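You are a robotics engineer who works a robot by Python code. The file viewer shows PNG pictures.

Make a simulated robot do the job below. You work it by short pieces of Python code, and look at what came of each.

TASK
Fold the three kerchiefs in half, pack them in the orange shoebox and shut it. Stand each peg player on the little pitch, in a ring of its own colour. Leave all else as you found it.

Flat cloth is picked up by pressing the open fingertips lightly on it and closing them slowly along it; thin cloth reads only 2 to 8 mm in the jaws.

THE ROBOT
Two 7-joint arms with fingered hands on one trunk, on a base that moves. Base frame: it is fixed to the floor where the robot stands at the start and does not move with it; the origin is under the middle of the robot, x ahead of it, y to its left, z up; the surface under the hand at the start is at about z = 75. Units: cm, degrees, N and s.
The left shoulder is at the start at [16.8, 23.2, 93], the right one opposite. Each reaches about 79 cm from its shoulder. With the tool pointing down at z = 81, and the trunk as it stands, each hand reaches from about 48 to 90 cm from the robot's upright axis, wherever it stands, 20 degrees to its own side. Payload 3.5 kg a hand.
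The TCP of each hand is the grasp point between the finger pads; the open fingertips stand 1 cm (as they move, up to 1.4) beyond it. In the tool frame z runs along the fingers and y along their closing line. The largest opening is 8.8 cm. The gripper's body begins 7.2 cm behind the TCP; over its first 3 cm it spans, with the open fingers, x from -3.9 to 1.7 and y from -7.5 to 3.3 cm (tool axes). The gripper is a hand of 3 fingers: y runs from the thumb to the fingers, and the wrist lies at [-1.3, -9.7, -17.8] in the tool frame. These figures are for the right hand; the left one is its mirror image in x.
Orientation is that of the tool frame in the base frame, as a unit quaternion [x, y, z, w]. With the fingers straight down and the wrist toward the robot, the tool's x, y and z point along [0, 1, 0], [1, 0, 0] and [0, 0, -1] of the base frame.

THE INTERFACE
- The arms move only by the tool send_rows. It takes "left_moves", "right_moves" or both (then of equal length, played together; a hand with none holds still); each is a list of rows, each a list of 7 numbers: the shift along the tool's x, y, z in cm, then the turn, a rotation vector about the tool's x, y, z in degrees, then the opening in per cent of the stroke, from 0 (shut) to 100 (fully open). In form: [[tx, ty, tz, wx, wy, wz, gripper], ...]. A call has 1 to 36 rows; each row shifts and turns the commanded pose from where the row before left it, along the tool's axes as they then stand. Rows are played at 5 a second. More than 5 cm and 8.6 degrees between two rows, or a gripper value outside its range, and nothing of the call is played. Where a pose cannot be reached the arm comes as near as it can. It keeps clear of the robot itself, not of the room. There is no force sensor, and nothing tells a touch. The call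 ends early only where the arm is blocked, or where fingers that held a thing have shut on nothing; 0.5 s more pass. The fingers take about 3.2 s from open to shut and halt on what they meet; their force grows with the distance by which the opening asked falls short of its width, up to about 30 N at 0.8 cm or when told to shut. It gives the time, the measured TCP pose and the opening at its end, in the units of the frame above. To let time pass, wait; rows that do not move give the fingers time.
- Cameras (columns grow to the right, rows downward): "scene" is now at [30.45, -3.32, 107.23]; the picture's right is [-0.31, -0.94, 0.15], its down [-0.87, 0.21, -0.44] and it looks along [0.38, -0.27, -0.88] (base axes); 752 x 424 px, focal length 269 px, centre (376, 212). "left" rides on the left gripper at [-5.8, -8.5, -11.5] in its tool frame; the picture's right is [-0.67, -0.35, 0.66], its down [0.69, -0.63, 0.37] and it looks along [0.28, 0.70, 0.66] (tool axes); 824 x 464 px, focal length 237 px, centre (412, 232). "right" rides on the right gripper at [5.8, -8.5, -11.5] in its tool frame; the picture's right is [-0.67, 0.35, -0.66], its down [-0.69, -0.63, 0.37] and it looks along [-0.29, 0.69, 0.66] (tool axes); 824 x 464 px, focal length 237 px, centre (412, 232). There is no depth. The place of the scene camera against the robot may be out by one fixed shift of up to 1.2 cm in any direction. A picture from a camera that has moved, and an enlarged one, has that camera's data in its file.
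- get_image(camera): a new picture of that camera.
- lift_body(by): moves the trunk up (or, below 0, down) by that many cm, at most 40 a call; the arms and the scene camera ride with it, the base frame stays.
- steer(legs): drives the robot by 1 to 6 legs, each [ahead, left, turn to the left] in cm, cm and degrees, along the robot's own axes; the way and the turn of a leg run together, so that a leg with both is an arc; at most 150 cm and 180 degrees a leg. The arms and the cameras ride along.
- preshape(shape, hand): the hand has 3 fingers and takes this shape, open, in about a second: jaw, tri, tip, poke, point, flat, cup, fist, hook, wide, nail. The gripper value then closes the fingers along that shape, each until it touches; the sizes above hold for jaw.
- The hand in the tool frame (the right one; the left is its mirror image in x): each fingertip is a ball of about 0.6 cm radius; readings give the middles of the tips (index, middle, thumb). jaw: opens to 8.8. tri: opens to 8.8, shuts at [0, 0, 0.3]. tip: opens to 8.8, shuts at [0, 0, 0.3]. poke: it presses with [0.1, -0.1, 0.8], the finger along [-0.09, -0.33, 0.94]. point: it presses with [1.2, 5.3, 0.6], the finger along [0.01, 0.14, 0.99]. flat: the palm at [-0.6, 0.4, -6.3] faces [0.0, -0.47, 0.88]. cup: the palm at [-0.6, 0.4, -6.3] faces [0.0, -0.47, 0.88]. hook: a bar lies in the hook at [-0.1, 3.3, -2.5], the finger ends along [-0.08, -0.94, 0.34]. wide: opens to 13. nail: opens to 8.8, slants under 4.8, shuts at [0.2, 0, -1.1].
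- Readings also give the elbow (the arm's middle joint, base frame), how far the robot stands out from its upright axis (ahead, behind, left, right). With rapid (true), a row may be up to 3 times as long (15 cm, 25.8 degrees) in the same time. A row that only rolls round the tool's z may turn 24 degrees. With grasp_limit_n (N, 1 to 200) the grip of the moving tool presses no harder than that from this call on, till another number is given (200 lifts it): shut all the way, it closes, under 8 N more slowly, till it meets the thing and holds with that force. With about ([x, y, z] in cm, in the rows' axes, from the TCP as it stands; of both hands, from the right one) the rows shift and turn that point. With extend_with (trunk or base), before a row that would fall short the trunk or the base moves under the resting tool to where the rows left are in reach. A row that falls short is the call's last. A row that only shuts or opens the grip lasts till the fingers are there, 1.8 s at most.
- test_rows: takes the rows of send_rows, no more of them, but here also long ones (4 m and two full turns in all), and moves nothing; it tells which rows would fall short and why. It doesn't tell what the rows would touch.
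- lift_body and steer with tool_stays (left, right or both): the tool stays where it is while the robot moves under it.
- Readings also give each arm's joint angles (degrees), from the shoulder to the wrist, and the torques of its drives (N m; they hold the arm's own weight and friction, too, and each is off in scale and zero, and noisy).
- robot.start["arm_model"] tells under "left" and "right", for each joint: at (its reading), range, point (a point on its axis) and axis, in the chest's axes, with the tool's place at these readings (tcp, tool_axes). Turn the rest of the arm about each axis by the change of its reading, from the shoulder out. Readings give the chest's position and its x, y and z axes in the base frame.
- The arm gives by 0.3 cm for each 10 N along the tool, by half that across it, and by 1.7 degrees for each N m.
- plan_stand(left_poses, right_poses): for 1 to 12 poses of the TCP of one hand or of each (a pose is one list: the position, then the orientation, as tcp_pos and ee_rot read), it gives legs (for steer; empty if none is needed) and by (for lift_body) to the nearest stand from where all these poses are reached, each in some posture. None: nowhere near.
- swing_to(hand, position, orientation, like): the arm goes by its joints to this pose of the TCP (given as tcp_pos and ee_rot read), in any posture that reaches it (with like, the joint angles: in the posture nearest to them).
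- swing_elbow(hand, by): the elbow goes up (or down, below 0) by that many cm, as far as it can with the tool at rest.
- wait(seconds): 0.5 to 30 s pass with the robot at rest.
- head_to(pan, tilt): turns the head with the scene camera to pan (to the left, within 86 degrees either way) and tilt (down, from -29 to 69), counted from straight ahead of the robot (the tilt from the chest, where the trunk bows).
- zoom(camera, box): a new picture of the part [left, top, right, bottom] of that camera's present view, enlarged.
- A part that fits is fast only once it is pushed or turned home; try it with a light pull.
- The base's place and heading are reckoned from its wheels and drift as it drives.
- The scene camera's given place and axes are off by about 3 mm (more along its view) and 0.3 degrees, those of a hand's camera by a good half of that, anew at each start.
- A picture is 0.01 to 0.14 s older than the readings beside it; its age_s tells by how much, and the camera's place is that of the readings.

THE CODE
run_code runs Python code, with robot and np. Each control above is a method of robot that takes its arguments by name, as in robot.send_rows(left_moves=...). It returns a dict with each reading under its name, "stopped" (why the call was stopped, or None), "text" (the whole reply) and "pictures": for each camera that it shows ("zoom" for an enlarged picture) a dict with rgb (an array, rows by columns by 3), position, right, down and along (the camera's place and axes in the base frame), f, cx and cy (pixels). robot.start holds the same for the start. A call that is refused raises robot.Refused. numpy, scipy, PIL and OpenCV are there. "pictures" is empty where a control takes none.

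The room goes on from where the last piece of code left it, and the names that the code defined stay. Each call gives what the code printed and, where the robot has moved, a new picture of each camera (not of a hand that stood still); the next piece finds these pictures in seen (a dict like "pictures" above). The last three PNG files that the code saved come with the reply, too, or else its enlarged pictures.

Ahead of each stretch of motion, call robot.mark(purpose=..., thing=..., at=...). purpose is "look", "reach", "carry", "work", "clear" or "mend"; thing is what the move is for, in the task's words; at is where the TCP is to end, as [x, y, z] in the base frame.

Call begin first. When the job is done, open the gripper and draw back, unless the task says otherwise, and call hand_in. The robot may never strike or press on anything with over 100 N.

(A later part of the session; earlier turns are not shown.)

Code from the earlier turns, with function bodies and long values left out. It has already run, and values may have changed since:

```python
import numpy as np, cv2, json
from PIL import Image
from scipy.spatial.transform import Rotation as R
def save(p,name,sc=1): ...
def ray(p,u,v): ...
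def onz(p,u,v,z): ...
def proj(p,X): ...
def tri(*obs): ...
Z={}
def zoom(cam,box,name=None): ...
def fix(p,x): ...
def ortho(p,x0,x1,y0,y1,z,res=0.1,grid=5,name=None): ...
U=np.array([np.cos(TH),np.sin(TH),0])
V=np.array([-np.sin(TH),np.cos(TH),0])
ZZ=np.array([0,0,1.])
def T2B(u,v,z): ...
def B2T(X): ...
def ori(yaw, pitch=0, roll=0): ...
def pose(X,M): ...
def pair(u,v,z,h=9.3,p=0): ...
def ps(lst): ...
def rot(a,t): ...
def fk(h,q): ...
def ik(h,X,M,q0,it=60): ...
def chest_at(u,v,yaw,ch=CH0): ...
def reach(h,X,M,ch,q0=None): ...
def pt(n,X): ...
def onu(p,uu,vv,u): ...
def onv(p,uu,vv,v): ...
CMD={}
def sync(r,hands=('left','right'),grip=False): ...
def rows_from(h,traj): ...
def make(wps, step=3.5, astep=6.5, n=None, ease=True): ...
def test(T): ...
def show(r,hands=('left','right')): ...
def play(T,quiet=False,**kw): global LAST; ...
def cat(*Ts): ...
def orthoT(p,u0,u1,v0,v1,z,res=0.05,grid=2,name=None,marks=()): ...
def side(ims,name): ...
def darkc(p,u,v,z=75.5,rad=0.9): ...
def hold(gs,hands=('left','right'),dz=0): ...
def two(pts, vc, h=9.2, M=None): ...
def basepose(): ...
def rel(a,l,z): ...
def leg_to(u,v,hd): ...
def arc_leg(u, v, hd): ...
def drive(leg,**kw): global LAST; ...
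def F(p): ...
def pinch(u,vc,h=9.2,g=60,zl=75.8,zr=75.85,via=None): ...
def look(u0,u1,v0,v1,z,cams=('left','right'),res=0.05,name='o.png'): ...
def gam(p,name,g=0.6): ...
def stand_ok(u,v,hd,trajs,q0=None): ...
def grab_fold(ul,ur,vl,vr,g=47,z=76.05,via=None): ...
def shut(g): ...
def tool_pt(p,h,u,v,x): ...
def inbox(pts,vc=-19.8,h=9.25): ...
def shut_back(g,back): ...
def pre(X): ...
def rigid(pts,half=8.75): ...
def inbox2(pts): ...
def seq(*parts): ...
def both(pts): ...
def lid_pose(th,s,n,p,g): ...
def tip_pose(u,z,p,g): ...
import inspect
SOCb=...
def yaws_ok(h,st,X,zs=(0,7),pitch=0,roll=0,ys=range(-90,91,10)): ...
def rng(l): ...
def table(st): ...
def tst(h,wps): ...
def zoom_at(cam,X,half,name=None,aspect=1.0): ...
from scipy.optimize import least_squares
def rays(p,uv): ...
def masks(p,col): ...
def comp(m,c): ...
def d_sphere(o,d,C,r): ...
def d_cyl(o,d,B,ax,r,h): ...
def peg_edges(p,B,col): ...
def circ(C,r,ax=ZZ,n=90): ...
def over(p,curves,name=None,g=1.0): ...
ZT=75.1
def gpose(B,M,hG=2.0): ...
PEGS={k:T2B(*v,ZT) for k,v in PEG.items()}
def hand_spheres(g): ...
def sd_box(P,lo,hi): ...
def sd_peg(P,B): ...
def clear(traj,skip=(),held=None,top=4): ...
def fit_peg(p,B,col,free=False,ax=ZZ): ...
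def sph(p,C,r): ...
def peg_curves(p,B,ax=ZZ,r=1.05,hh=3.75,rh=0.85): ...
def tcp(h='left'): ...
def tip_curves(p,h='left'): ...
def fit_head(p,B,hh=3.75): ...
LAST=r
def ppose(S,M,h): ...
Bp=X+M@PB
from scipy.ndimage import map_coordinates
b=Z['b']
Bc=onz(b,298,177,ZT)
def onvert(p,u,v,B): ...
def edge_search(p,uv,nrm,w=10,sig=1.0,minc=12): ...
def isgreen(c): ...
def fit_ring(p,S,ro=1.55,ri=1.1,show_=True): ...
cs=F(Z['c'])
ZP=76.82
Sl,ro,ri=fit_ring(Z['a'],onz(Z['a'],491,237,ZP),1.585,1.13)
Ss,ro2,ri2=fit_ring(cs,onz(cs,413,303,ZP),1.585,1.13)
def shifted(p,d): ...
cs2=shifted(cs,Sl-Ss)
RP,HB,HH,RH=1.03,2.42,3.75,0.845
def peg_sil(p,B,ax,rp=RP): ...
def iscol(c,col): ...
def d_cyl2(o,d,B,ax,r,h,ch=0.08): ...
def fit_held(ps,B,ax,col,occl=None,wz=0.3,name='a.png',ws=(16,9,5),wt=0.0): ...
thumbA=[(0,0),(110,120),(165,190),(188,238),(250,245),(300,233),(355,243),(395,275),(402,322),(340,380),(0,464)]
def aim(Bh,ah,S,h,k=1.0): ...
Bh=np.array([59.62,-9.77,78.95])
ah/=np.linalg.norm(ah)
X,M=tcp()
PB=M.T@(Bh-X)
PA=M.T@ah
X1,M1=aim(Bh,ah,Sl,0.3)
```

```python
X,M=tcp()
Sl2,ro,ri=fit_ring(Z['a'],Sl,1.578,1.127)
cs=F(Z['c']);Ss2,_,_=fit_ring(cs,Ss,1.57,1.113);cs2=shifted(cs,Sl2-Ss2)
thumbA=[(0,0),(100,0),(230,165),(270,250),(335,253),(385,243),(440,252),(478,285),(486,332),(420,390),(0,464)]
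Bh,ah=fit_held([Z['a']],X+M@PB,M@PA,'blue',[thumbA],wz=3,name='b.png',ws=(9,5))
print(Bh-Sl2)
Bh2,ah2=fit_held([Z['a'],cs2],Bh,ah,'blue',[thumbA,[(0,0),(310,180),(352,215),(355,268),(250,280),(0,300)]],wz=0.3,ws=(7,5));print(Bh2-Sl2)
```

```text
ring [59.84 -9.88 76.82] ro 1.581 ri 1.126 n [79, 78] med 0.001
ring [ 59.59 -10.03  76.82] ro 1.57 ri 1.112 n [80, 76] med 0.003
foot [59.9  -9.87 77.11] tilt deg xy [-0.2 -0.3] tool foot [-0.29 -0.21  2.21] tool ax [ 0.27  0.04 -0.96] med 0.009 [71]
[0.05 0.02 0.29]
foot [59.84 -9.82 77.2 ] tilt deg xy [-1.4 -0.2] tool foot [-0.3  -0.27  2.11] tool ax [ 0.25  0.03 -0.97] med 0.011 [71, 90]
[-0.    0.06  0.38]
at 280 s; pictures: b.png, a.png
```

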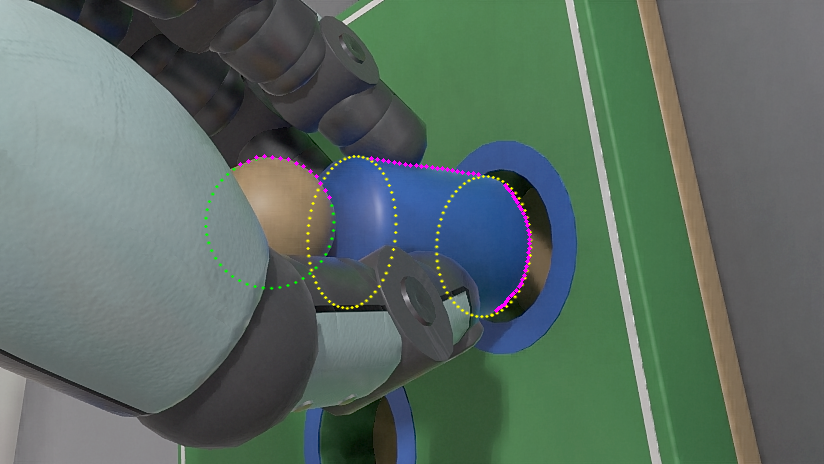

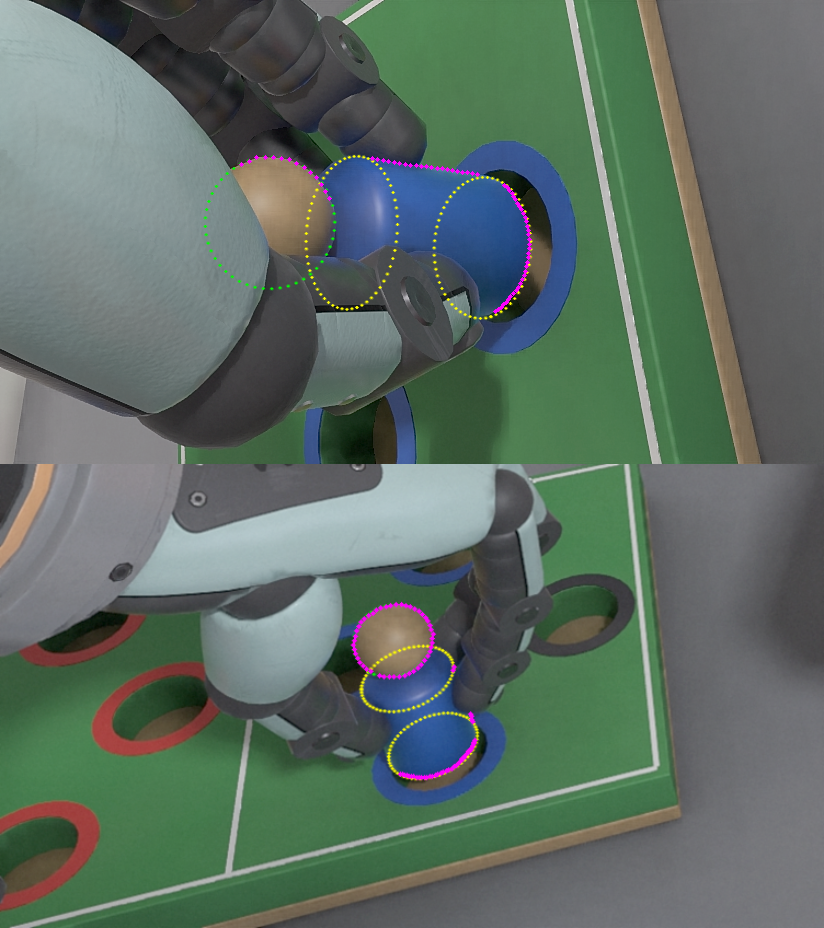

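```python
Xc,Mc,_=CMD['left'];d=np.array([-0.02,-0.03,0])
play({'left':[(Xc+d-z*ZZ,Mc,0) for z in (0.3,0.65,1.0,1.3)]})
a=zoom('left',[383,231,483,331],'a')
Sl3,_,_=fit_ring(a,Sl,1.578,1.127)
```

```text
t 281.3 stopped None
left T [59.47 11.11 78.04] err [-0.02 -0.18 -0.03] ang [-0.   0.1  0.2] w 1.08 tips [[-0.44, 0.88, 0.42], [0.84, 1.08, 0.29], [-0.07, -1.59, 0.28]] 
   q [102.4, 80.3, -68.8, 112.5, 87.9, -62.2, 33.0] tau [10.89, 4.89, 6.41, -0.82, -0.14, 0.26, 0.08] elbowT [30.87 38.18 96.1 ]
ring [59.84 -9.91 76.82] ro 1.556 ri 1.09 n [46, 39] med 0.006
at 281 s; pictures: scene, left, za.png
```

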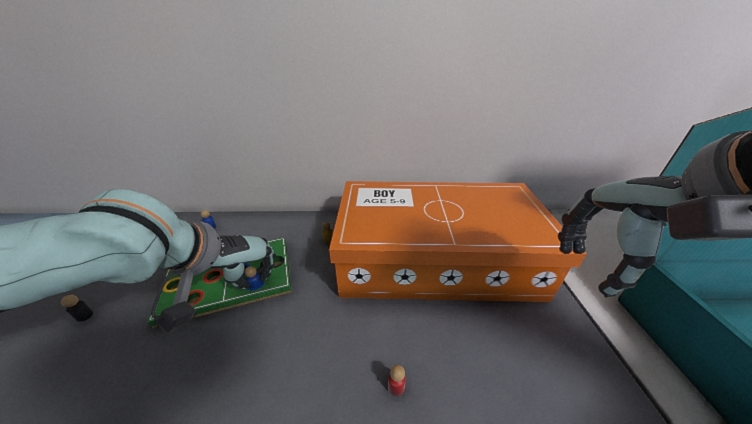

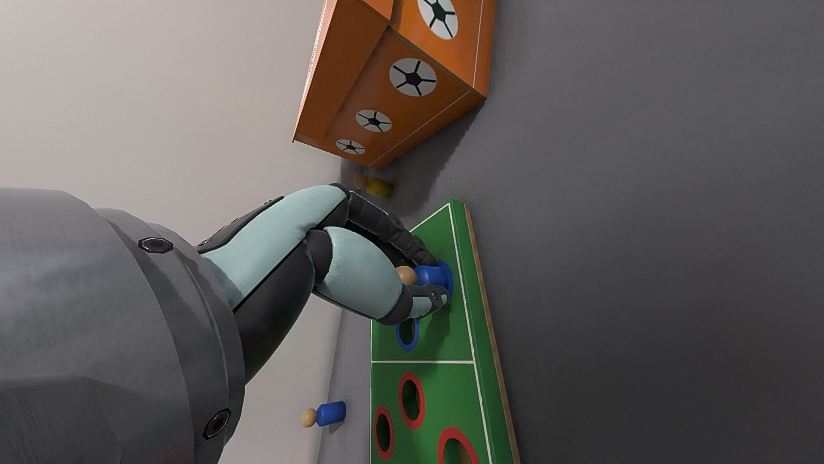

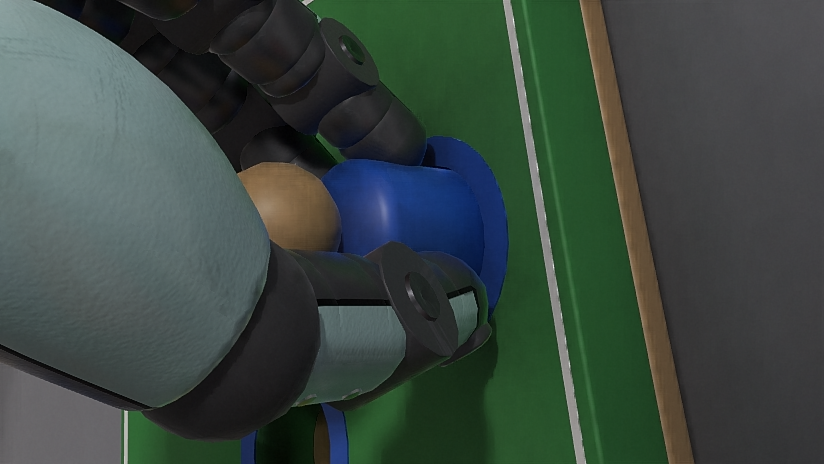

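```python
ZF=ZP-1.2
SOC={k:np.array([v[0]+0.2,v[1]-0.07,ZP]) for k,v in SOCb.items()}
PEGS['blue2']=np.r_[Sl[:2],ZF]
Xc,Mc,_=CMD['left']
robot.mark(purpose='clear',thing='blue peg player',at=list(map(float,Xc+4.5*ZZ)))
play(hold([38],['left']),quiet=True)
Mg=ori(-30,0,8);GP=np.array([0.2,-0.1,0.3]);Xg=gpose(PEGS['red3'],Mg)
T=make({'left':[(Xc+2.0*ZZ,Mc,38),(Xc+5.0*ZZ-0.3*U,Mc,38),(T2B(52,5,85),ori(-53,0,14),39),(T2B(45,-8,84),ori(-34,0,9),40),(Xg+3.5*ZZ,Mg,40),(Xg,Mg,40)]},step=3)
clear(T['left'],top=5);test(T)
robot.mark(purpose='reach',thing='red peg player',at=list(map(float,Xg)))
play(T)
a=zoom('left',[383,231,483,331],'a');over(a,peg_curves(a,PEGS['red3'],ZZ,RP),'a.png',0.7)
c=zoom_at('scene',Sl+2*ZZ,35,'c')
```

```text
[('red3', (0.61, 14, 'thumb')), ('blue2', (0.64, 0, 'thumb')), ('pitch', (0.93, 0, 'thumb')), ('lid', (3.2, 6, 'finger')), ('box', (4.35, 6, 'finger'))]
every row is in reach
left fingertips at the last pose, as now bent (base frame): [[39.5, -27.6, 76.9], [40.1, -26.4, 77.2], [35.6, -25.0, 77.1]]
t 286.6 stopped None
left T [ 44.49 -11.43  77.32] err [-0.   -0.19 -0.05] ang [-0.2  0.1  0.2] w 3.44 tips [[-0.53, 2.23, 0.4], [0.92, 2.31, 0.31], [-0.1, -2.4, 0.21]] 
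   q [135.7, 37.6, -91.4, 120.4, 101.2, -103.2, 135.7] tau [11.01, 4.34, 5.37, -1.34, -0.34, -0.11, 0.07] elbowT [ 39.85  15.92 104.2 ]
at 287 s; pictures: scene, left, za.png, a.png, zc.png
```

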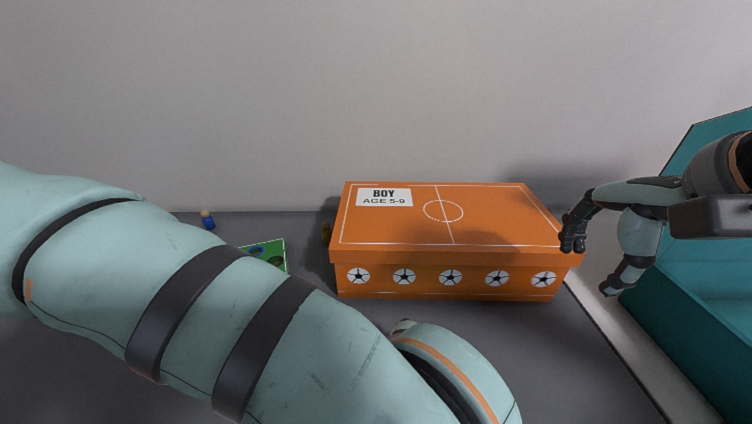

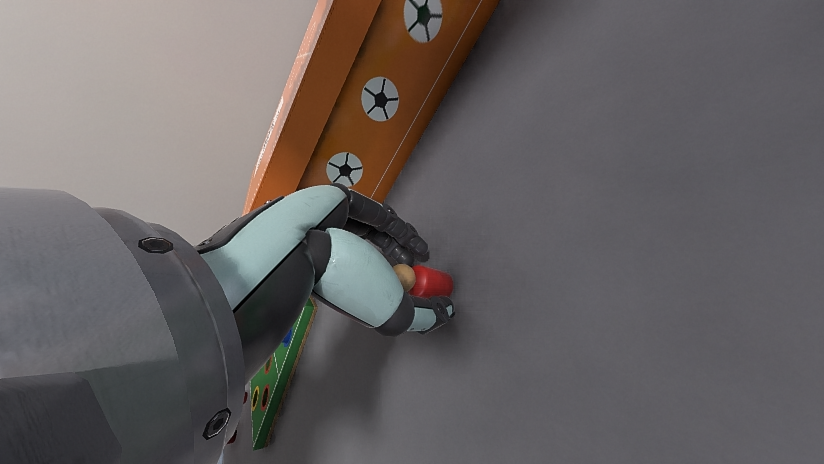

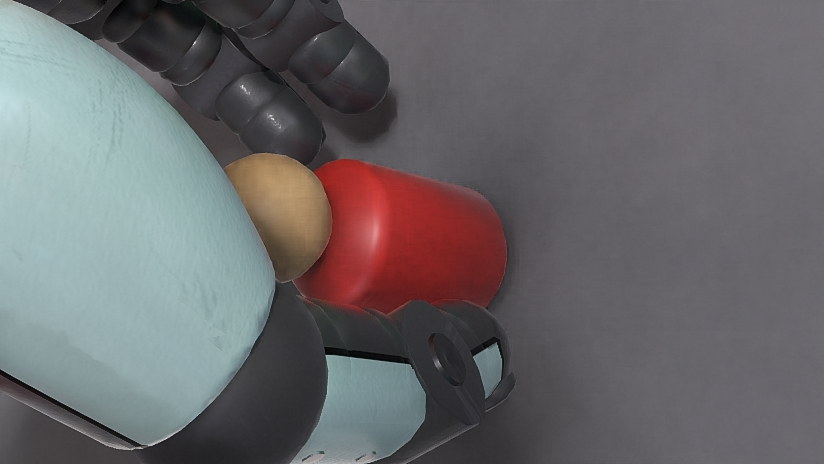

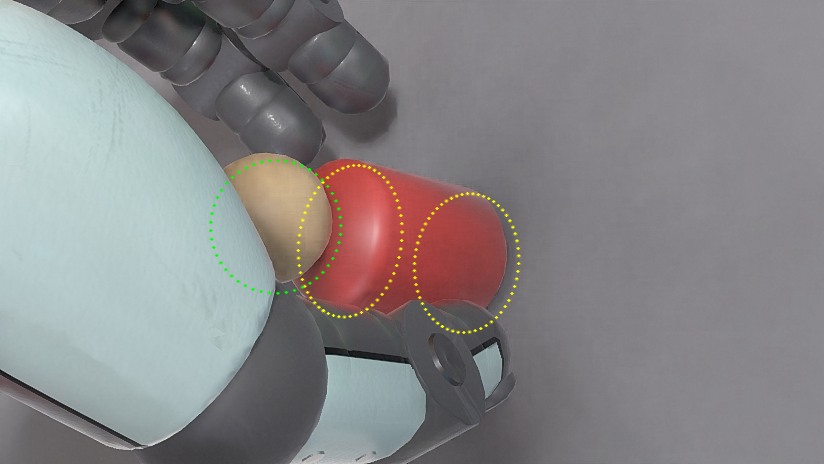

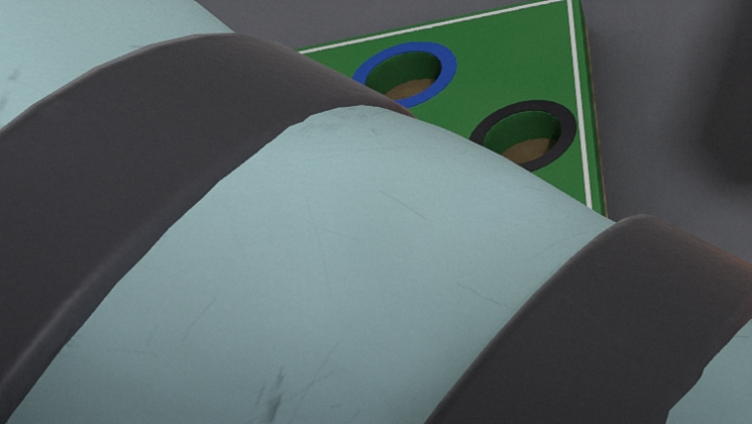

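```python
thumbO=[(0,0),(60,0),(225,160),(278,280),(300,292),(395,310),(415,296),(470,298),(515,345),(520,390),(400,464),(0,464)]
Bh,ah=fit_held([Z['a']],PEGS['red3'],ZZ,'red',[thumbO],wz=30,wt=30);print(Bh-PEGS['red3'])
X,M=tcp();print('grasp point in tool',M.T@(Bh+2*ZZ-X))
```

```text
foot [ 38.01 -25.73  75.1 ] tilt deg xy [-0. -0.] tool foot [0.19 0.01 2.27] tool ax [ 0.14  0.   -0.99] med 0.007 [76]
[ 0.21 -0.03 -0.  ]
grasp point in tool [0.46 0.01 0.28]
at 287 s; pictures: a.png
```

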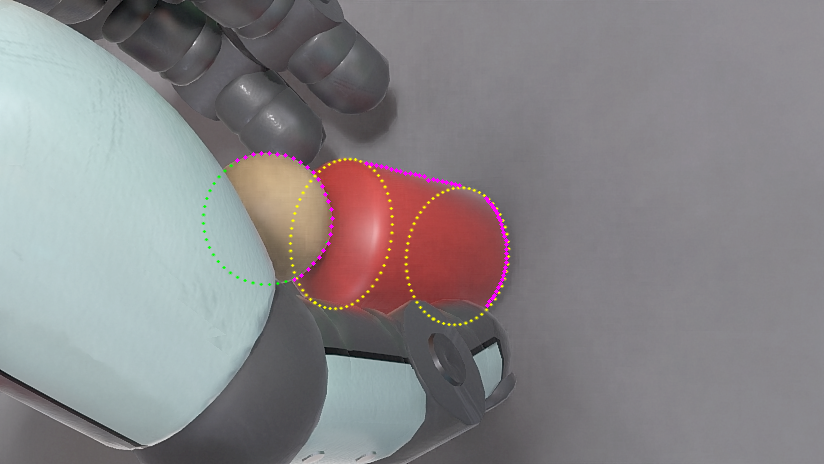

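```python
PEGS['red3']=Bh.copy()
Xc,Mc,_=CMD['left'];dx=M@np.array([0.3,0.05,0]);dx[2]=0
play({'left':[(Xc+dx,Mc,38),(Xc+dx,Mc,0)]},grasp_limit_n=6)
X,M=tcp();PB=M.T@(PEGS['red3']-X);PA=M.T@ZZ;print(PB,PA)
a=zoom('left',[383,231,483,331],'b');over(a,peg_curves(a,PEGS['red3'],ZZ,RP),'b.png',0.7)
assert 1.0<LAST['left_grip_width']<2.3
TE=np.array([0,-0.13,-0.03])
Xc=CMD['left'][0];Mp=ori(-55,0,8);Xh=ppose(SOC['Rn'],Mp,1.6)-TE
T=make({'left':[(Xc+2.5*ZZ,Mc,0),(T2B(45.5,-6,82.5),ori(-33,0,8),0),(T2B(52,13,83),ori(-50,0,8),0),(Xh+0.9*ZZ-0.3*U-0.5*V,Mp,0),(Xh,Mp,0)]},step=3.3)
clear(T['left'],skip=['red3'],held=PB+PA,top=5)
robot.mark(purpose='carry',thing='red peg player',at=list(map(float,ppose(SOC['Rn'],Mp,-1))))
play(T)
a=zoom('left',[383,231,483,331],'a');c=zoom_at('scene',SOC['Rn']+2.5*ZZ,35,'c')
```

```text
t 288.3 stopped None
left T [ 44.59 -11.1   77.34] err [ 0.01 -0.15 -0.03] ang [-0.2  0.1  0.2] w 1.09 tips [[-0.52, 0.98, 0.36], [0.93, 1.08, 0.34], [0.09, -1.62, 0.32]] 
   q [135.6, 38.3, -91.4, 120.8, 101.0, -103.1, 135.4] tau [10.76, 4.12, 4.96, -1.36, -0.36, -0.06, 0.1] elbowT [ 39.84  16.23 104.2 ]
[-0.16 -0.04  2.24] [ 0.14  0.   -0.99]
[('pitch', (1.2, 13, 'peg')), ('blue2', (4.82, 11, 'finger')), ('lid', (4.95, 5, 'finger')), ('box', (5.9, 5, 'finger')), ('blue3', (8.63, 0, 'body'))]
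t 292.2 stopped None
left T [56.45 19.91 80.59] err [-0.09 -0.12 -0.1 ] ang [0.1 0.1 0.4] w 0.91 tips [[-0.57, 0.94, 0.37], [0.93, 1.08, 0.34], [0.09, -1.62, 0.32]] 
   q [104.7, 95.5, -71.2, 112.9, 104.7, -61.6, 27.6] tau [8.74, 3.97, 6.4, -1.1, -0.03, 0.26, 0.09] elbowT [24.37 41.64 99.1 ]
at 292 s; pictures: scene, left, b.png, za.png, zc.png
```

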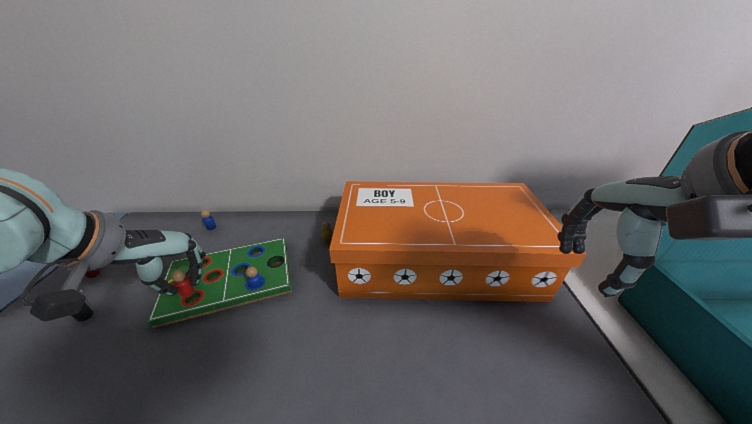

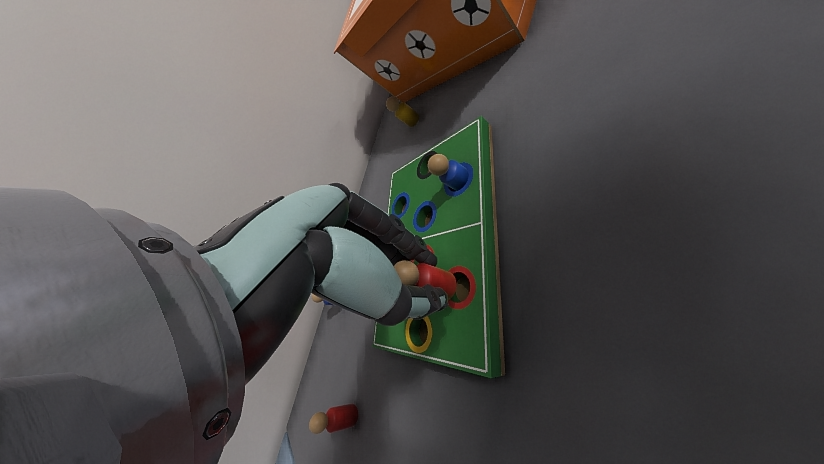

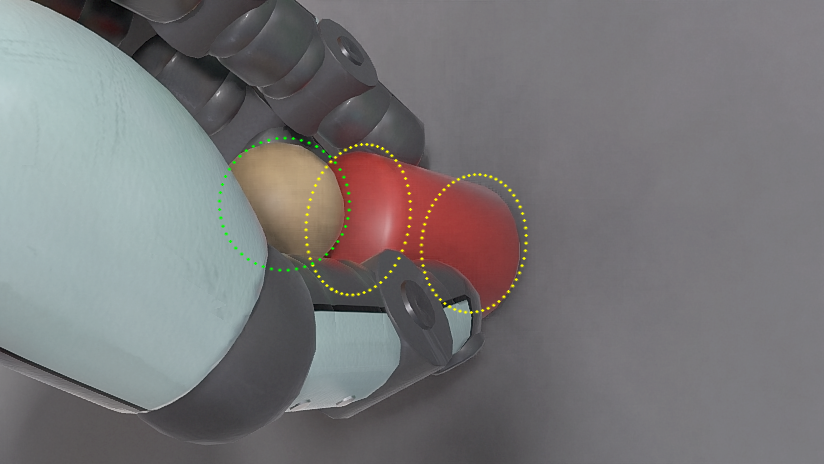

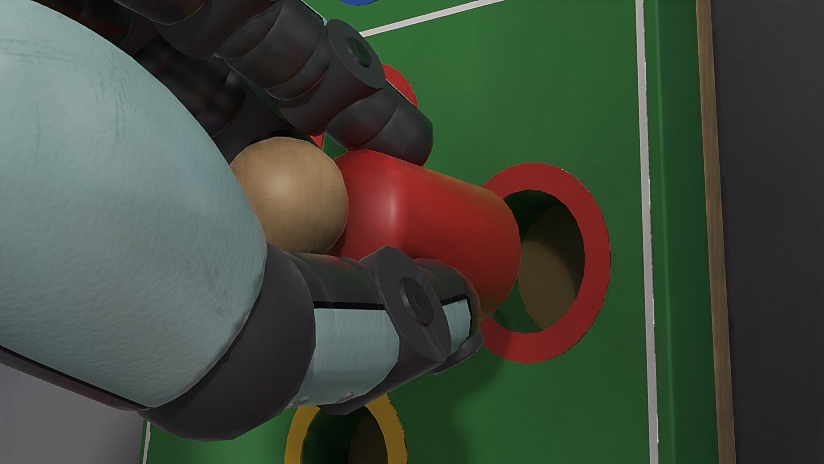

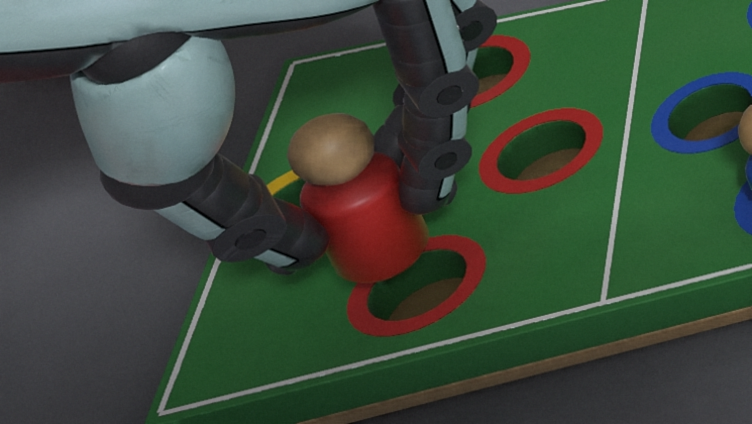

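```python
X,M=tcp()
Sl,ro,ri=fit_ring(Z['a'],SOC['Rn'],1.578,1.127)
cs=F(Z['c']);Ss,_,_=fit_ring(cs,onz(cs,417,286,ZP),1.57,1.113);cs2=shifted(cs,Sl-Ss)
Bh,ah=fit_held([Z['a']],X+M@PB,M@PA,'red',[thumbA],wz=3,name='b.png')
print(Bh-Sl)
Bh2,ah2=fit_held([Z['a'],cs2],Bh,ah,'red',[thumbA,None],wz=0.3,ws=(9,7,5));print(Bh2-Sl)
```

```text
ring [60.11 -0.72 76.82] ro 1.584 ri 1.131 n [83, 90] med 0.002
ring [59.78 -0.84 76.82] ro 1.571 ri 1.114 n [95, 101] med 0.002
foot [60.   -0.6  78.35] tilt deg xy [-0.5 -3.5] tool foot [-0.01 -0.16  2.26] tool ax [ 0.1   0.04 -0.99] med 0.004 [74]
[-0.1   0.12  1.53]
foot [59.94 -0.58 78.45] tilt deg xy [-1.9 -3.2] tool foot [-0.04 -0.21  2.15] tool ax [ 0.08  0.02 -1.  ] med 0.01 [76, 85]
[-0.17  0.14  1.63]
at 292 s; pictures: b.png, a.png
```

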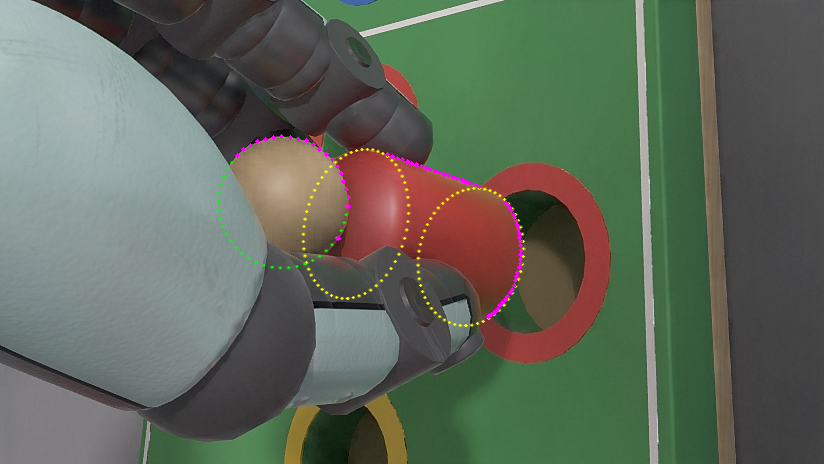

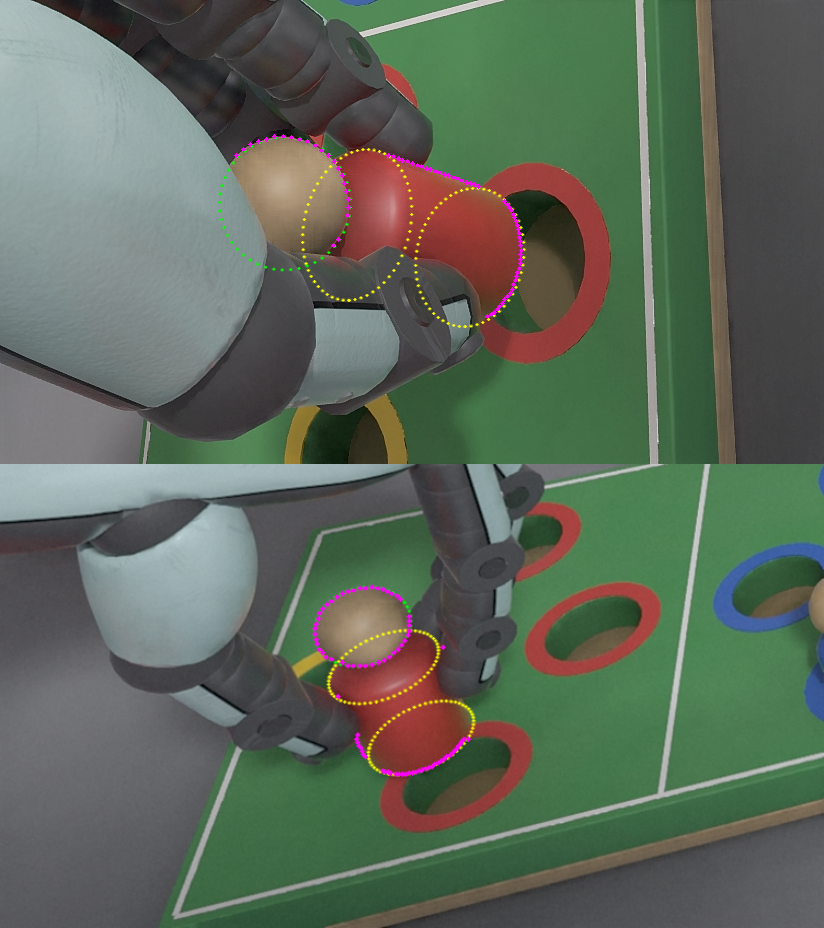

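```python
BOXZ=[383,231,483,331]
def insert(S,col,Bh,ah,depth=1.0):
    global PB,PA
    X,M=tcp();PB=M.T@(Bh-X);PA=M.T@ah
    X1,M1=aim(Bh,ah,S,0.35);X0,M0,_=CMD['left']
    play(make({'left':[(X1+0.45*ZZ,M1,0),(X1,M1,0)]},n=3),quiet=True)
    X,M=tcp();a=zoom('left',BOXZ,'a')
    S2,_,_=fit_ring(a,S,1.58,1.127)
    if np.linalg.norm(S2-S)>0.15: print('ring differs');return None
    B2,a2=fit_held([a],X+M@PB,M@PA,col,[thumbA],wz=3,name='b.png',ws=(9,5));e=B2-S2;print('offset',e)
    if np.linalg.norm(e[:2])>0.18 or np.linalg.norm(a2[:2])>0.06: print('not inserted');return None
    Xc,Mc,_=CMD['left'];d=np.r_[-e[:2]*0.8,0];H=e[2]+depth
    play({'left':[(Xc+d-z*H*ZZ,Mc,0) for z in (0.15,0.45,0.78,1.0)]})
    a=zoom('left',BOXZ,'a');return S2
am=(ah+ah2)/np.linalg.norm(ah+ah2)
S2=insert(Sl,'red',(Bh+Bh2)/2,am)
```

```text
ring [60.13 -0.72 76.82] ro 1.583 ri 1.129 n [76, 68] med 0.001
foot [60.16 -0.76 77.22] tilt deg xy [0.1 0.2] tool foot [-0.02 -0.16  2.21] tool ax [ 0.09  0.04 -0.99] med 0.004 [77]
offset [ 0.03 -0.05  0.39]
t 294.3 stopped None
left T [56.57 19.99 77.97] err [-0.11 -0.12 -0.11] ang [-0.  -0.   0.1] w 0.9 tips [[-0.57, 0.94, 0.37], [0.93, 1.08, 0.34], [0.09, -1.62, 0.32]] 
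   q [99.9, 96.1, -71.6, 112.7, 102.8, -53.2, 23.9] tau [8.03, 5.02, 6.17, -0.91, 0.05, 0.35, 0.08] elbowT [24.01 42.04 98.3 ]
at 294 s; pictures: scene, left, b.png, za.png
```

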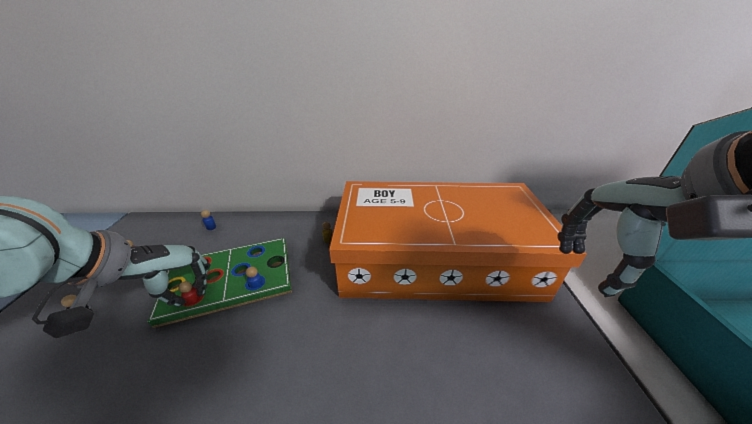

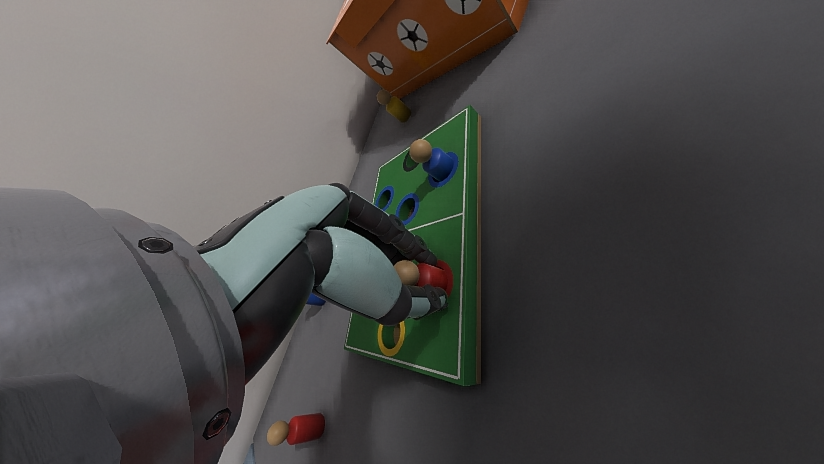

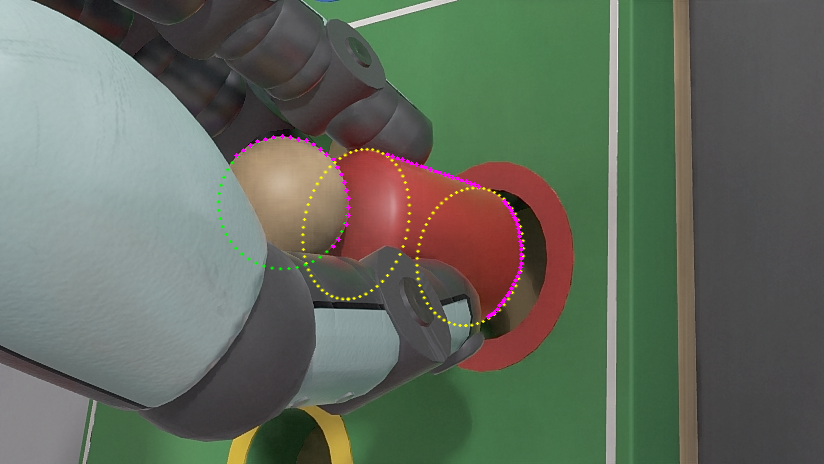

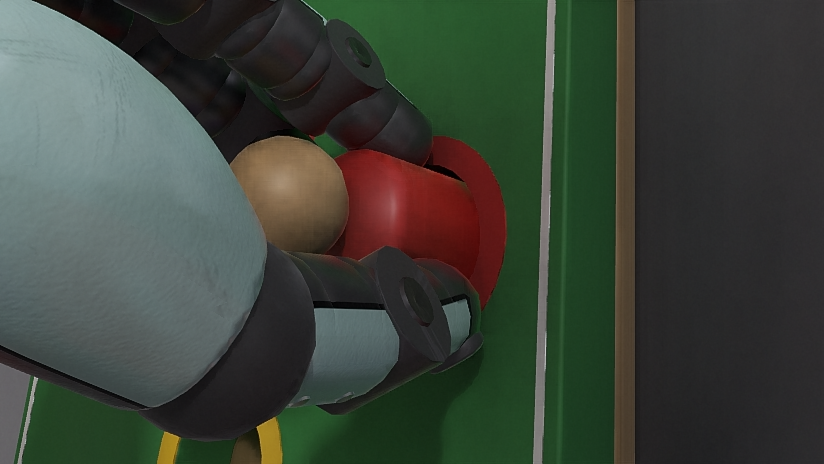

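```python
PEGS['red3']=np.r_[S2[:2],ZF];SOC['Rn']=S2
Xc,Mc,_=CMD['left'];GP=np.array([0.15,-0.08,0.3])
for yaw,p,ro_ in [(-30,0,8),(-30,-4,8),(-45,-4,8),(-45,0,5),(-20,-4,8),(-30,-8,8),(-60,-4,0)]:
    Mg=ori(yaw,p,ro_);Xg=gpose(PEGS['blue3'],Mg)-TE
    T=make({'left':[(Xc+2.0*ZZ,Mc,38),(Xc+5.0*ZZ-0.3*U,Mc,38),(T2B(48,10,84.5),ori(-48,-1,9),39),(T2B(34,-7,83.5),ori(yaw-3,p,ro_),40),(Xg+3.8*ZZ,Mg,40),(Xg,Mg,40)]},step=3.3)
    print(yaw,p,ro_,robot.test_rows(left_moves=rows_from('left',T['left']))['text'][:260])
```

```text
-30 0 8 left hand would fall short: row 21, 22 (row 21: the arm would meet the robot's body; short by 1.7 cm and 0.0 degrees; the last pose is in reach with the trunk moved by 5.0 cm; with extend_with the robot looks for a place from which the rows are in reach)
left 
-30 -4 8 left hand would fall short: row 22 (row 22: the arm would meet the robot's body; short by 1.3 cm and 0.0 degrees; the last pose is in reach with the trunk moved by 5.0 cm; with extend_with the robot looks for a place from which the rows are in reach)
left fing
-45 -4 8 every row is in reach
left fingertips at the last pose, as now bent (base frame): [[24.9, -21.4, 76.8], [26.1, -20.5, 77.1], [23.6, -19.2, 77.2]]
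-45 0 5 left hand would fall short: row 20 (row 20: the arm would meet the robot's body; short by 1.5 cm and 1.0 degrees; the last pose is in reach with the trunk moved by 5.0 cm; with extend_with the robot looks for a place from which the rows are in reach)
left fing
-20 -4 8 left hand would fall short: row 22 (row 22: the arm would meet the robot's body; short by 1.1 cm and 0.0 degrees; another posture of the arm reaches the last pose; with extend_with the robot looks for a place from which the rows are in reach)
left fingertips a
-30 -8 8 every row is in reach
left fingertips at the last pose, as now bent (base frame): [[25.2, -21.3, 76.7], [26.1, -20.1, 77.0], [23.4, -19.5, 77.2]]
-60 -4 0 every row is in reach
left fingertips at the last pose, as now bent (base frame): [[24.5, -21.4, 76.9], [25.9, -20.8, 77.0], [23.9, -18.9, 77.1]]
at 294 s; pictures: scene
```

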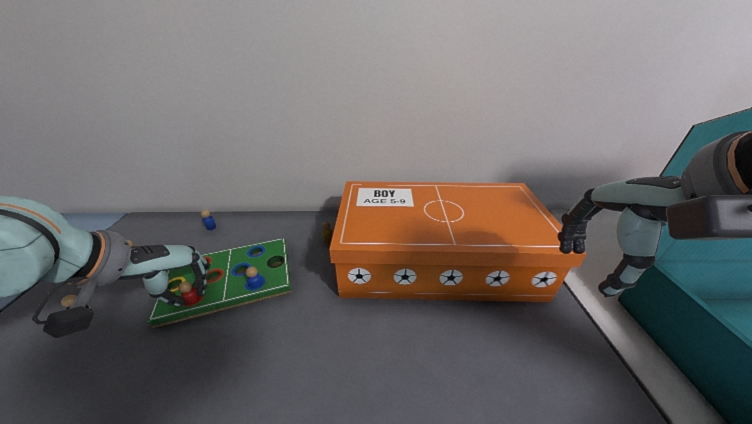

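```python
for yaw,p,ro_ in [(-50,-5,5),(-60,-4,0),(-60,-2,0),(-70,-2,0),(-70,0,-4),(-45,-7,6),(-60,-5,3),(-80,0,-5)]:
    out=[]
    for m in (0,0.7,1.5):
        Mg=ori(yaw,p,ro_);Xg=gpose(PEGS['blue3'],Mg)-TE-m*U+0.4*m*V
        T=make({'left':[(Xc+2.0*ZZ,Mc,38),(Xc+5.0*ZZ-0.3*U,Mc,38),(T2B(48,10,84.5),ori(-53,-1,7),39),(T2B(34,-7,83.5),ori(yaw,p,ro_),40),(Xg+3.8*ZZ,Mg,40),(Xg,Mg,40)]},step=3.3)
        out.append(robot.test_rows(left_moves=rows_from('left',T['left']))['text'][:40])
    print(yaw,p,ro_,out)
```

```text
-50 -5 5 ['every row is in reach\nleft fingertips at', 'left hand would fall short: row 20 (row ', 'left hand would fall short: row 21, 22, ']
-60 -4 0 ['every row is in reach\nleft fingertips at', 'left hand would fall short: row 20, 21, ', 'left hand would fall short: row 21, 22, ']
-60 -2 0 ['left hand would fall short: row 20, 21, ', 'left hand would fall short: row 20, 21, ', 'left hand would fall short: row 20, 21, ']
-70 -2 0 ['left hand would fall short: row 21, 22 (', 'left hand would fall short: row 20, 21, ', 'left hand would fall short: row 20, 21, ']
-70 0 -4 ['left hand would fall short: row 20, 21, ', 'left hand would fall short: row 19, 20, ', 'left hand would fall short: row 20, 21, ']
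-45 -7 6 ['every row is in reach\nleft fingertips at', 'left hand would fall short: row 20 (row ', 'left hand would fall short: row 21 (row ']
-60 -5 3 ['every row is in reach\nleft fingertips at', 'left hand would fall short: row 20 (row ', 'left hand would fall short: row 21, 22, ']
-80 0 -5 ['left hand would fall short: row 21 (row ', 'left hand would fall short: row 20, 21 (', 'left hand would fall short: row 20, 21, ']
at 294 s; pictures: scene
```

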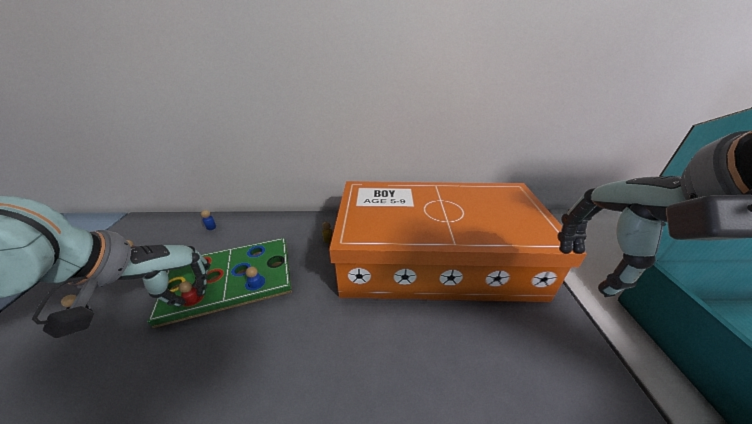

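```python
def armchk(T):
    ch=(np.array(LAST['chest position']),np.array(LAST['chest axes']).T);q=LAST['left_joint angles'];best=(99,);zmin=999;Q=[]
    for i,(X,M,g) in enumerate(T['left']):
        q,e,P=reach('left',X,M,ch,q);Q.append(q)
        L=np.array([P[3]*(1-t)+P[5]*t for t in np.linspace(0,1,8)]+[P[1]*(1-t)+P[3]*t for t in np.linspace(0,1,5)]);L=np.stack([L@U,L@V,L[:,2]],1)
        d=min(sd_box(L,(27.5,52,60),(46,80,86.3)).min(),sd_box(L,(42,52,60),(52,80,106)).min());zmin=min(zmin,L[:,2].min())
        if d<best[0]: best=(round(d,1),i,B2T(P[3]).round(0))
    Q=np.array(Q);print('purple',best,'zmin',round(zmin,1),'q end',q.round(0),'elbow end',B2T(P[3]).round(0),'max dq',np.abs(np.diff(Q,axis=0)).max(0).round(0),'e',round(e,2))
Xc,Mc,_=CMD['left']
Mg=ori(-5,0,8);Xg=gpose(PEGS['red2'],Mg)-TE
T=make({'left':[(Xc+2.0*ZZ,Mc,38),(Xc+5.0*ZZ+0.3*V,Mc,38),(T2B(59.5,32,84.5),ori(-25,0,8),39),(Xg+4.0*ZZ,Mg,40)]},step=3.3)
clear(T['left'],top=5);armchk(T);test(T);
T2=seq(({'left':[(Xc+5.0*ZZ+0.3*V,Mc,38),(T2B(59.5,32,84.5),ori(-25,0,8),39),(Xg+4.0*ZZ,Mg,40),(Xg,Mg,40)]},{}));armchk(T2)
```

```text
[('red3', (-0.12, 3, 'thumb')), ('pitch', (-0.02, 0, 'thumb')), ('red2', (1.76, 16, 'thumb')), ('red1', (3.28, 14, 'finger')), ('blue2', (3.93, 0, 'finger'))]
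purple (np.float64(12.8), 16, array([25., 41., 98.])) zmin 92.2 q end [105.  93. -76.  81.  96. -73.  53.] elbow end [25. 41. 98.] max dq [3. 2. 1. 5. 3. 5. 7.] e 0.03
every row is in reach
left fingertips at the last pose, as now bent (base frame): [[74.1, 16.3, 80.8], [74.5, 17.7, 81.1], [71.7, 17.1, 81.0]]
purple (np.float64(12.7), 15, array([26., 41., 98.])) zmin 92.3 q end [101.  93. -77.  83.  92. -66.  54.] elbow end [26. 42. 98.] max dq [2. 2. 1. 7. 3. 4. 8.] e 0.03
at 294 s; pictures: scene
```

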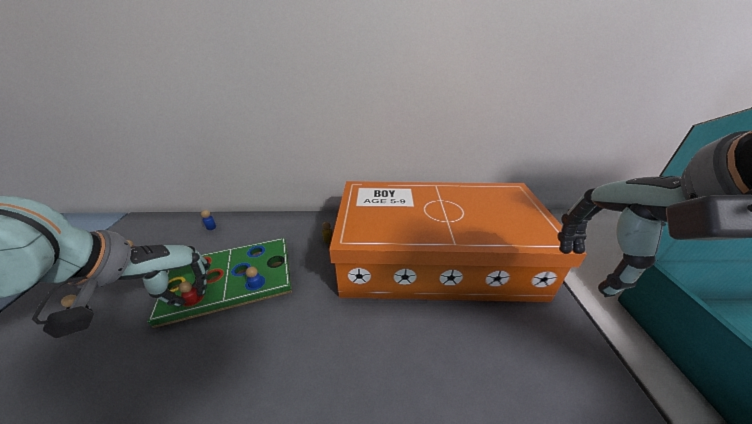

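```python
exec(inspect.getsource(clear).replace('77.15','76.82'))
def release():
    Xc=CMD['left'][0];play(hold([38],['left']),quiet=True);return CMD['left'][0],CMD['left'][1]
robot.mark(purpose='clear',thing='red peg player',at=list(map(float,Xc+4.5*ZZ)))
Xc,Mc=release()
T=make({'left':[(Xc+2.0*ZZ,Mc,38),(Xc+5.0*ZZ+0.3*V,Mc,38),(T2B(59.5,32,84.5),ori(-25,0,8),39),(Xg+4.0*ZZ,Mg,40)]},step=3.3)
clear(T['left'],top=3)
robot.mark(purpose='reach',thing='red peg player',at=list(map(float,Xg)))
play(T)
a=zoom_at('left',PEGS['red2']+2.5*ZZ,55,'a');b=zoom_at('left',PEGS['red1']+2.5*ZZ,55,'b')
```

```text
[('red3', (0.7, 0, 'thumb')), ('pitch', (1.34, 0, 'thumb')), ('red2', (1.76, 11, 'thumb'))]
t 298.5 stopped None
left T [62.93 41.25 81.22] err [-0.09 -0.08 -0.19] ang [-0.3  0.3 -0. ] w 3.37 tips [[-0.45, 2.3, 0.36], [0.84, 2.36, 0.29], [0.05, -2.33, 0.25]] 
   q [105.6, 94.4, -76.4, 82.6, 96.8, -72.6, 52.9] tau [8.88, 5.32, 6.15, -1.02, -0.24, 0.31, 0.1] elbowT [24.97 41.44 98.8 ]
at 299 s; pictures: scene, left, za.png, zb.png
```

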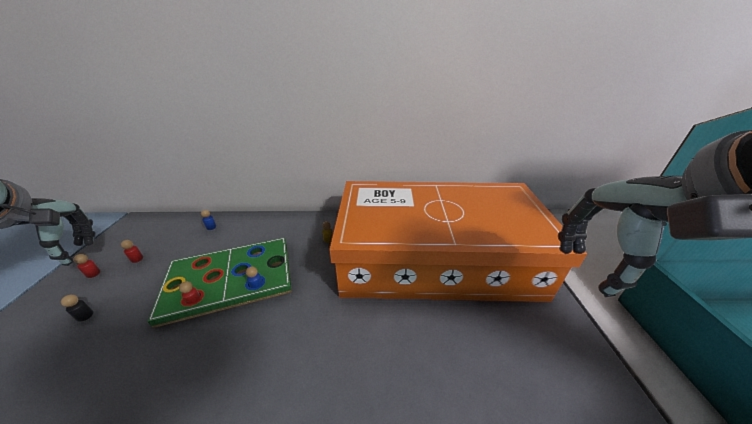

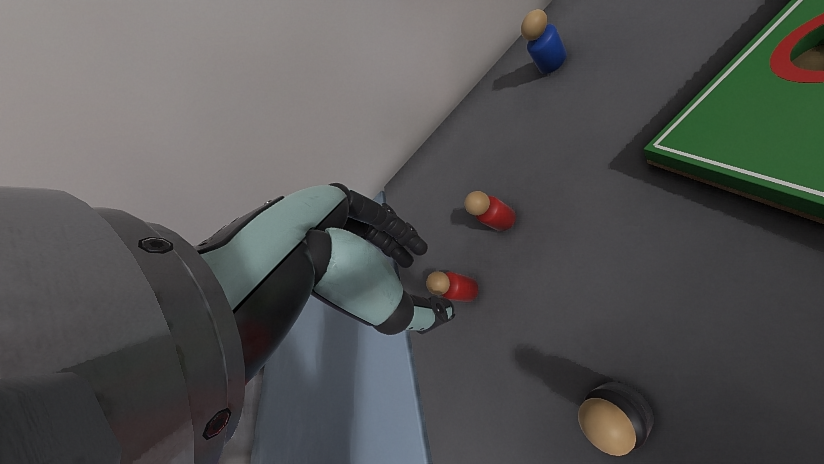

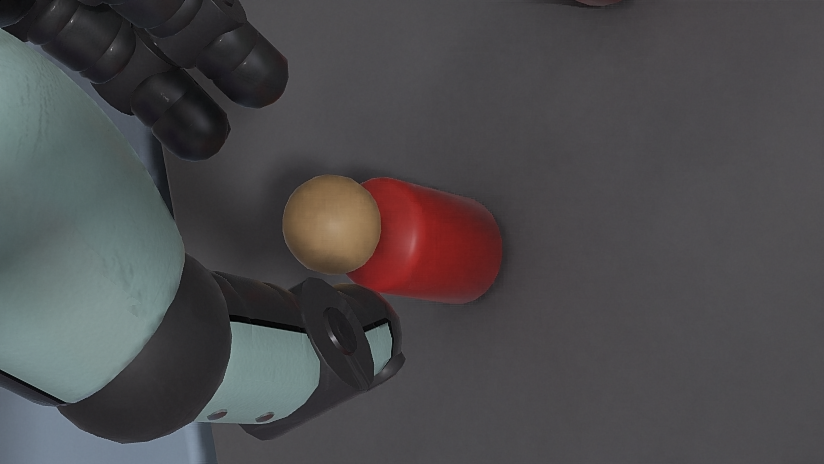

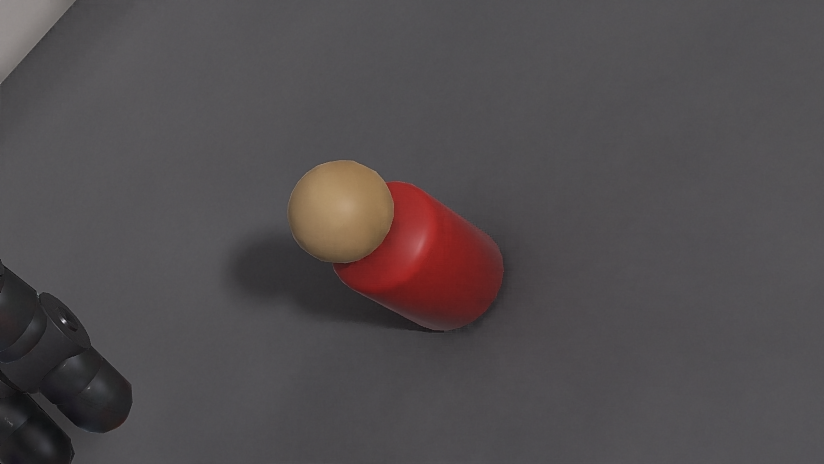

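```python
PEGS['red2']=fit_head(Z['a'],PEGS['red2']);PEGS['red1']=fit_head(Z['b'],PEGS['red1'])
PEGS['black']=fit_head(zoom_at('left',PEGS['black']+3*ZZ,60),PEGS['black']);PEGS['blue1']=fit_head(zoom_at('left',PEGS['blue1']+3*ZZ,45),PEGS['blue1'])
def grab(k,Mg,hG=2.0):
    global PB,PA
    X,M=tcp();te=X-CMD['left'][0];Xg=gpose(PEGS[k],Mg,hG)-te
    T=make({'left':[(Xg+2.3*ZZ,Mg,40),(Xg,Mg,39)]},step=1.6);clear(T['left'],top=3)
    play(T,quiet=True);X,M=tcp();gp=M.T@(PEGS[k]+hG*ZZ-X);print('grasp point',gp)
    assert np.linalg.norm((gp-GP)[:2])<0.25
    play(hold([0],['left']),grasp_limit_n=6)
    X,M=tcp();PB=M.T@(PEGS[k]-X);PA=M.T@ZZ;print(PB,PA)
    a=zoom('left',BOXZ);over(a,peg_curves(a,PEGS[k],ZZ,RP),'b.png',0.7)
grab('red2',Mg)
```

```text
head fit [63.2  42.16 75.1 ] base [73.9  17.61 75.1 ] r 0.834 res 0.007
head fit [66.94 36.95 75.1 ] base [75.6  11.43 75.1 ] r 0.84 res 0.006
head fit [54.5  36.08 75.1 ] base [63.63 14.93 75.1 ] r 0.856 res 0.006
head fit [76.83 27.49 75.1 ] base [81.6  -0.87 75.1 ] r 0.835 res 0.008
[('red2', (0.49, 4, 'thumb')), ('red1', (3.6, 4, 'finger')), ('black', (5.39, 4, 'body'))]
grasp point [ 0.24 -0.07  0.32]
t 301.3 stopped None
left T [63.34 41.93 77.39] err [-0.11 -0.14 -0.17] ang [-0.1  0.1 -0.1] w 1.44 tips [[-0.45, 1.23, 0.33], [0.99, 1.28, 0.28], [-0.03, -1.33, 0.19]] 
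   q [100.9, 93.2, -77.3, 81.7, 93.1, -66.0, 52.3] tau [9.13, 6.2, 6.17, -1.25, -0.2, 0.23, 0.08] elbowT [25.35 41.58 97.7 ]
[-0.06 -0.07  2.3 ] [ 0.14 -0.   -0.99]
at 301 s; pictures: scene, left, b.png
```

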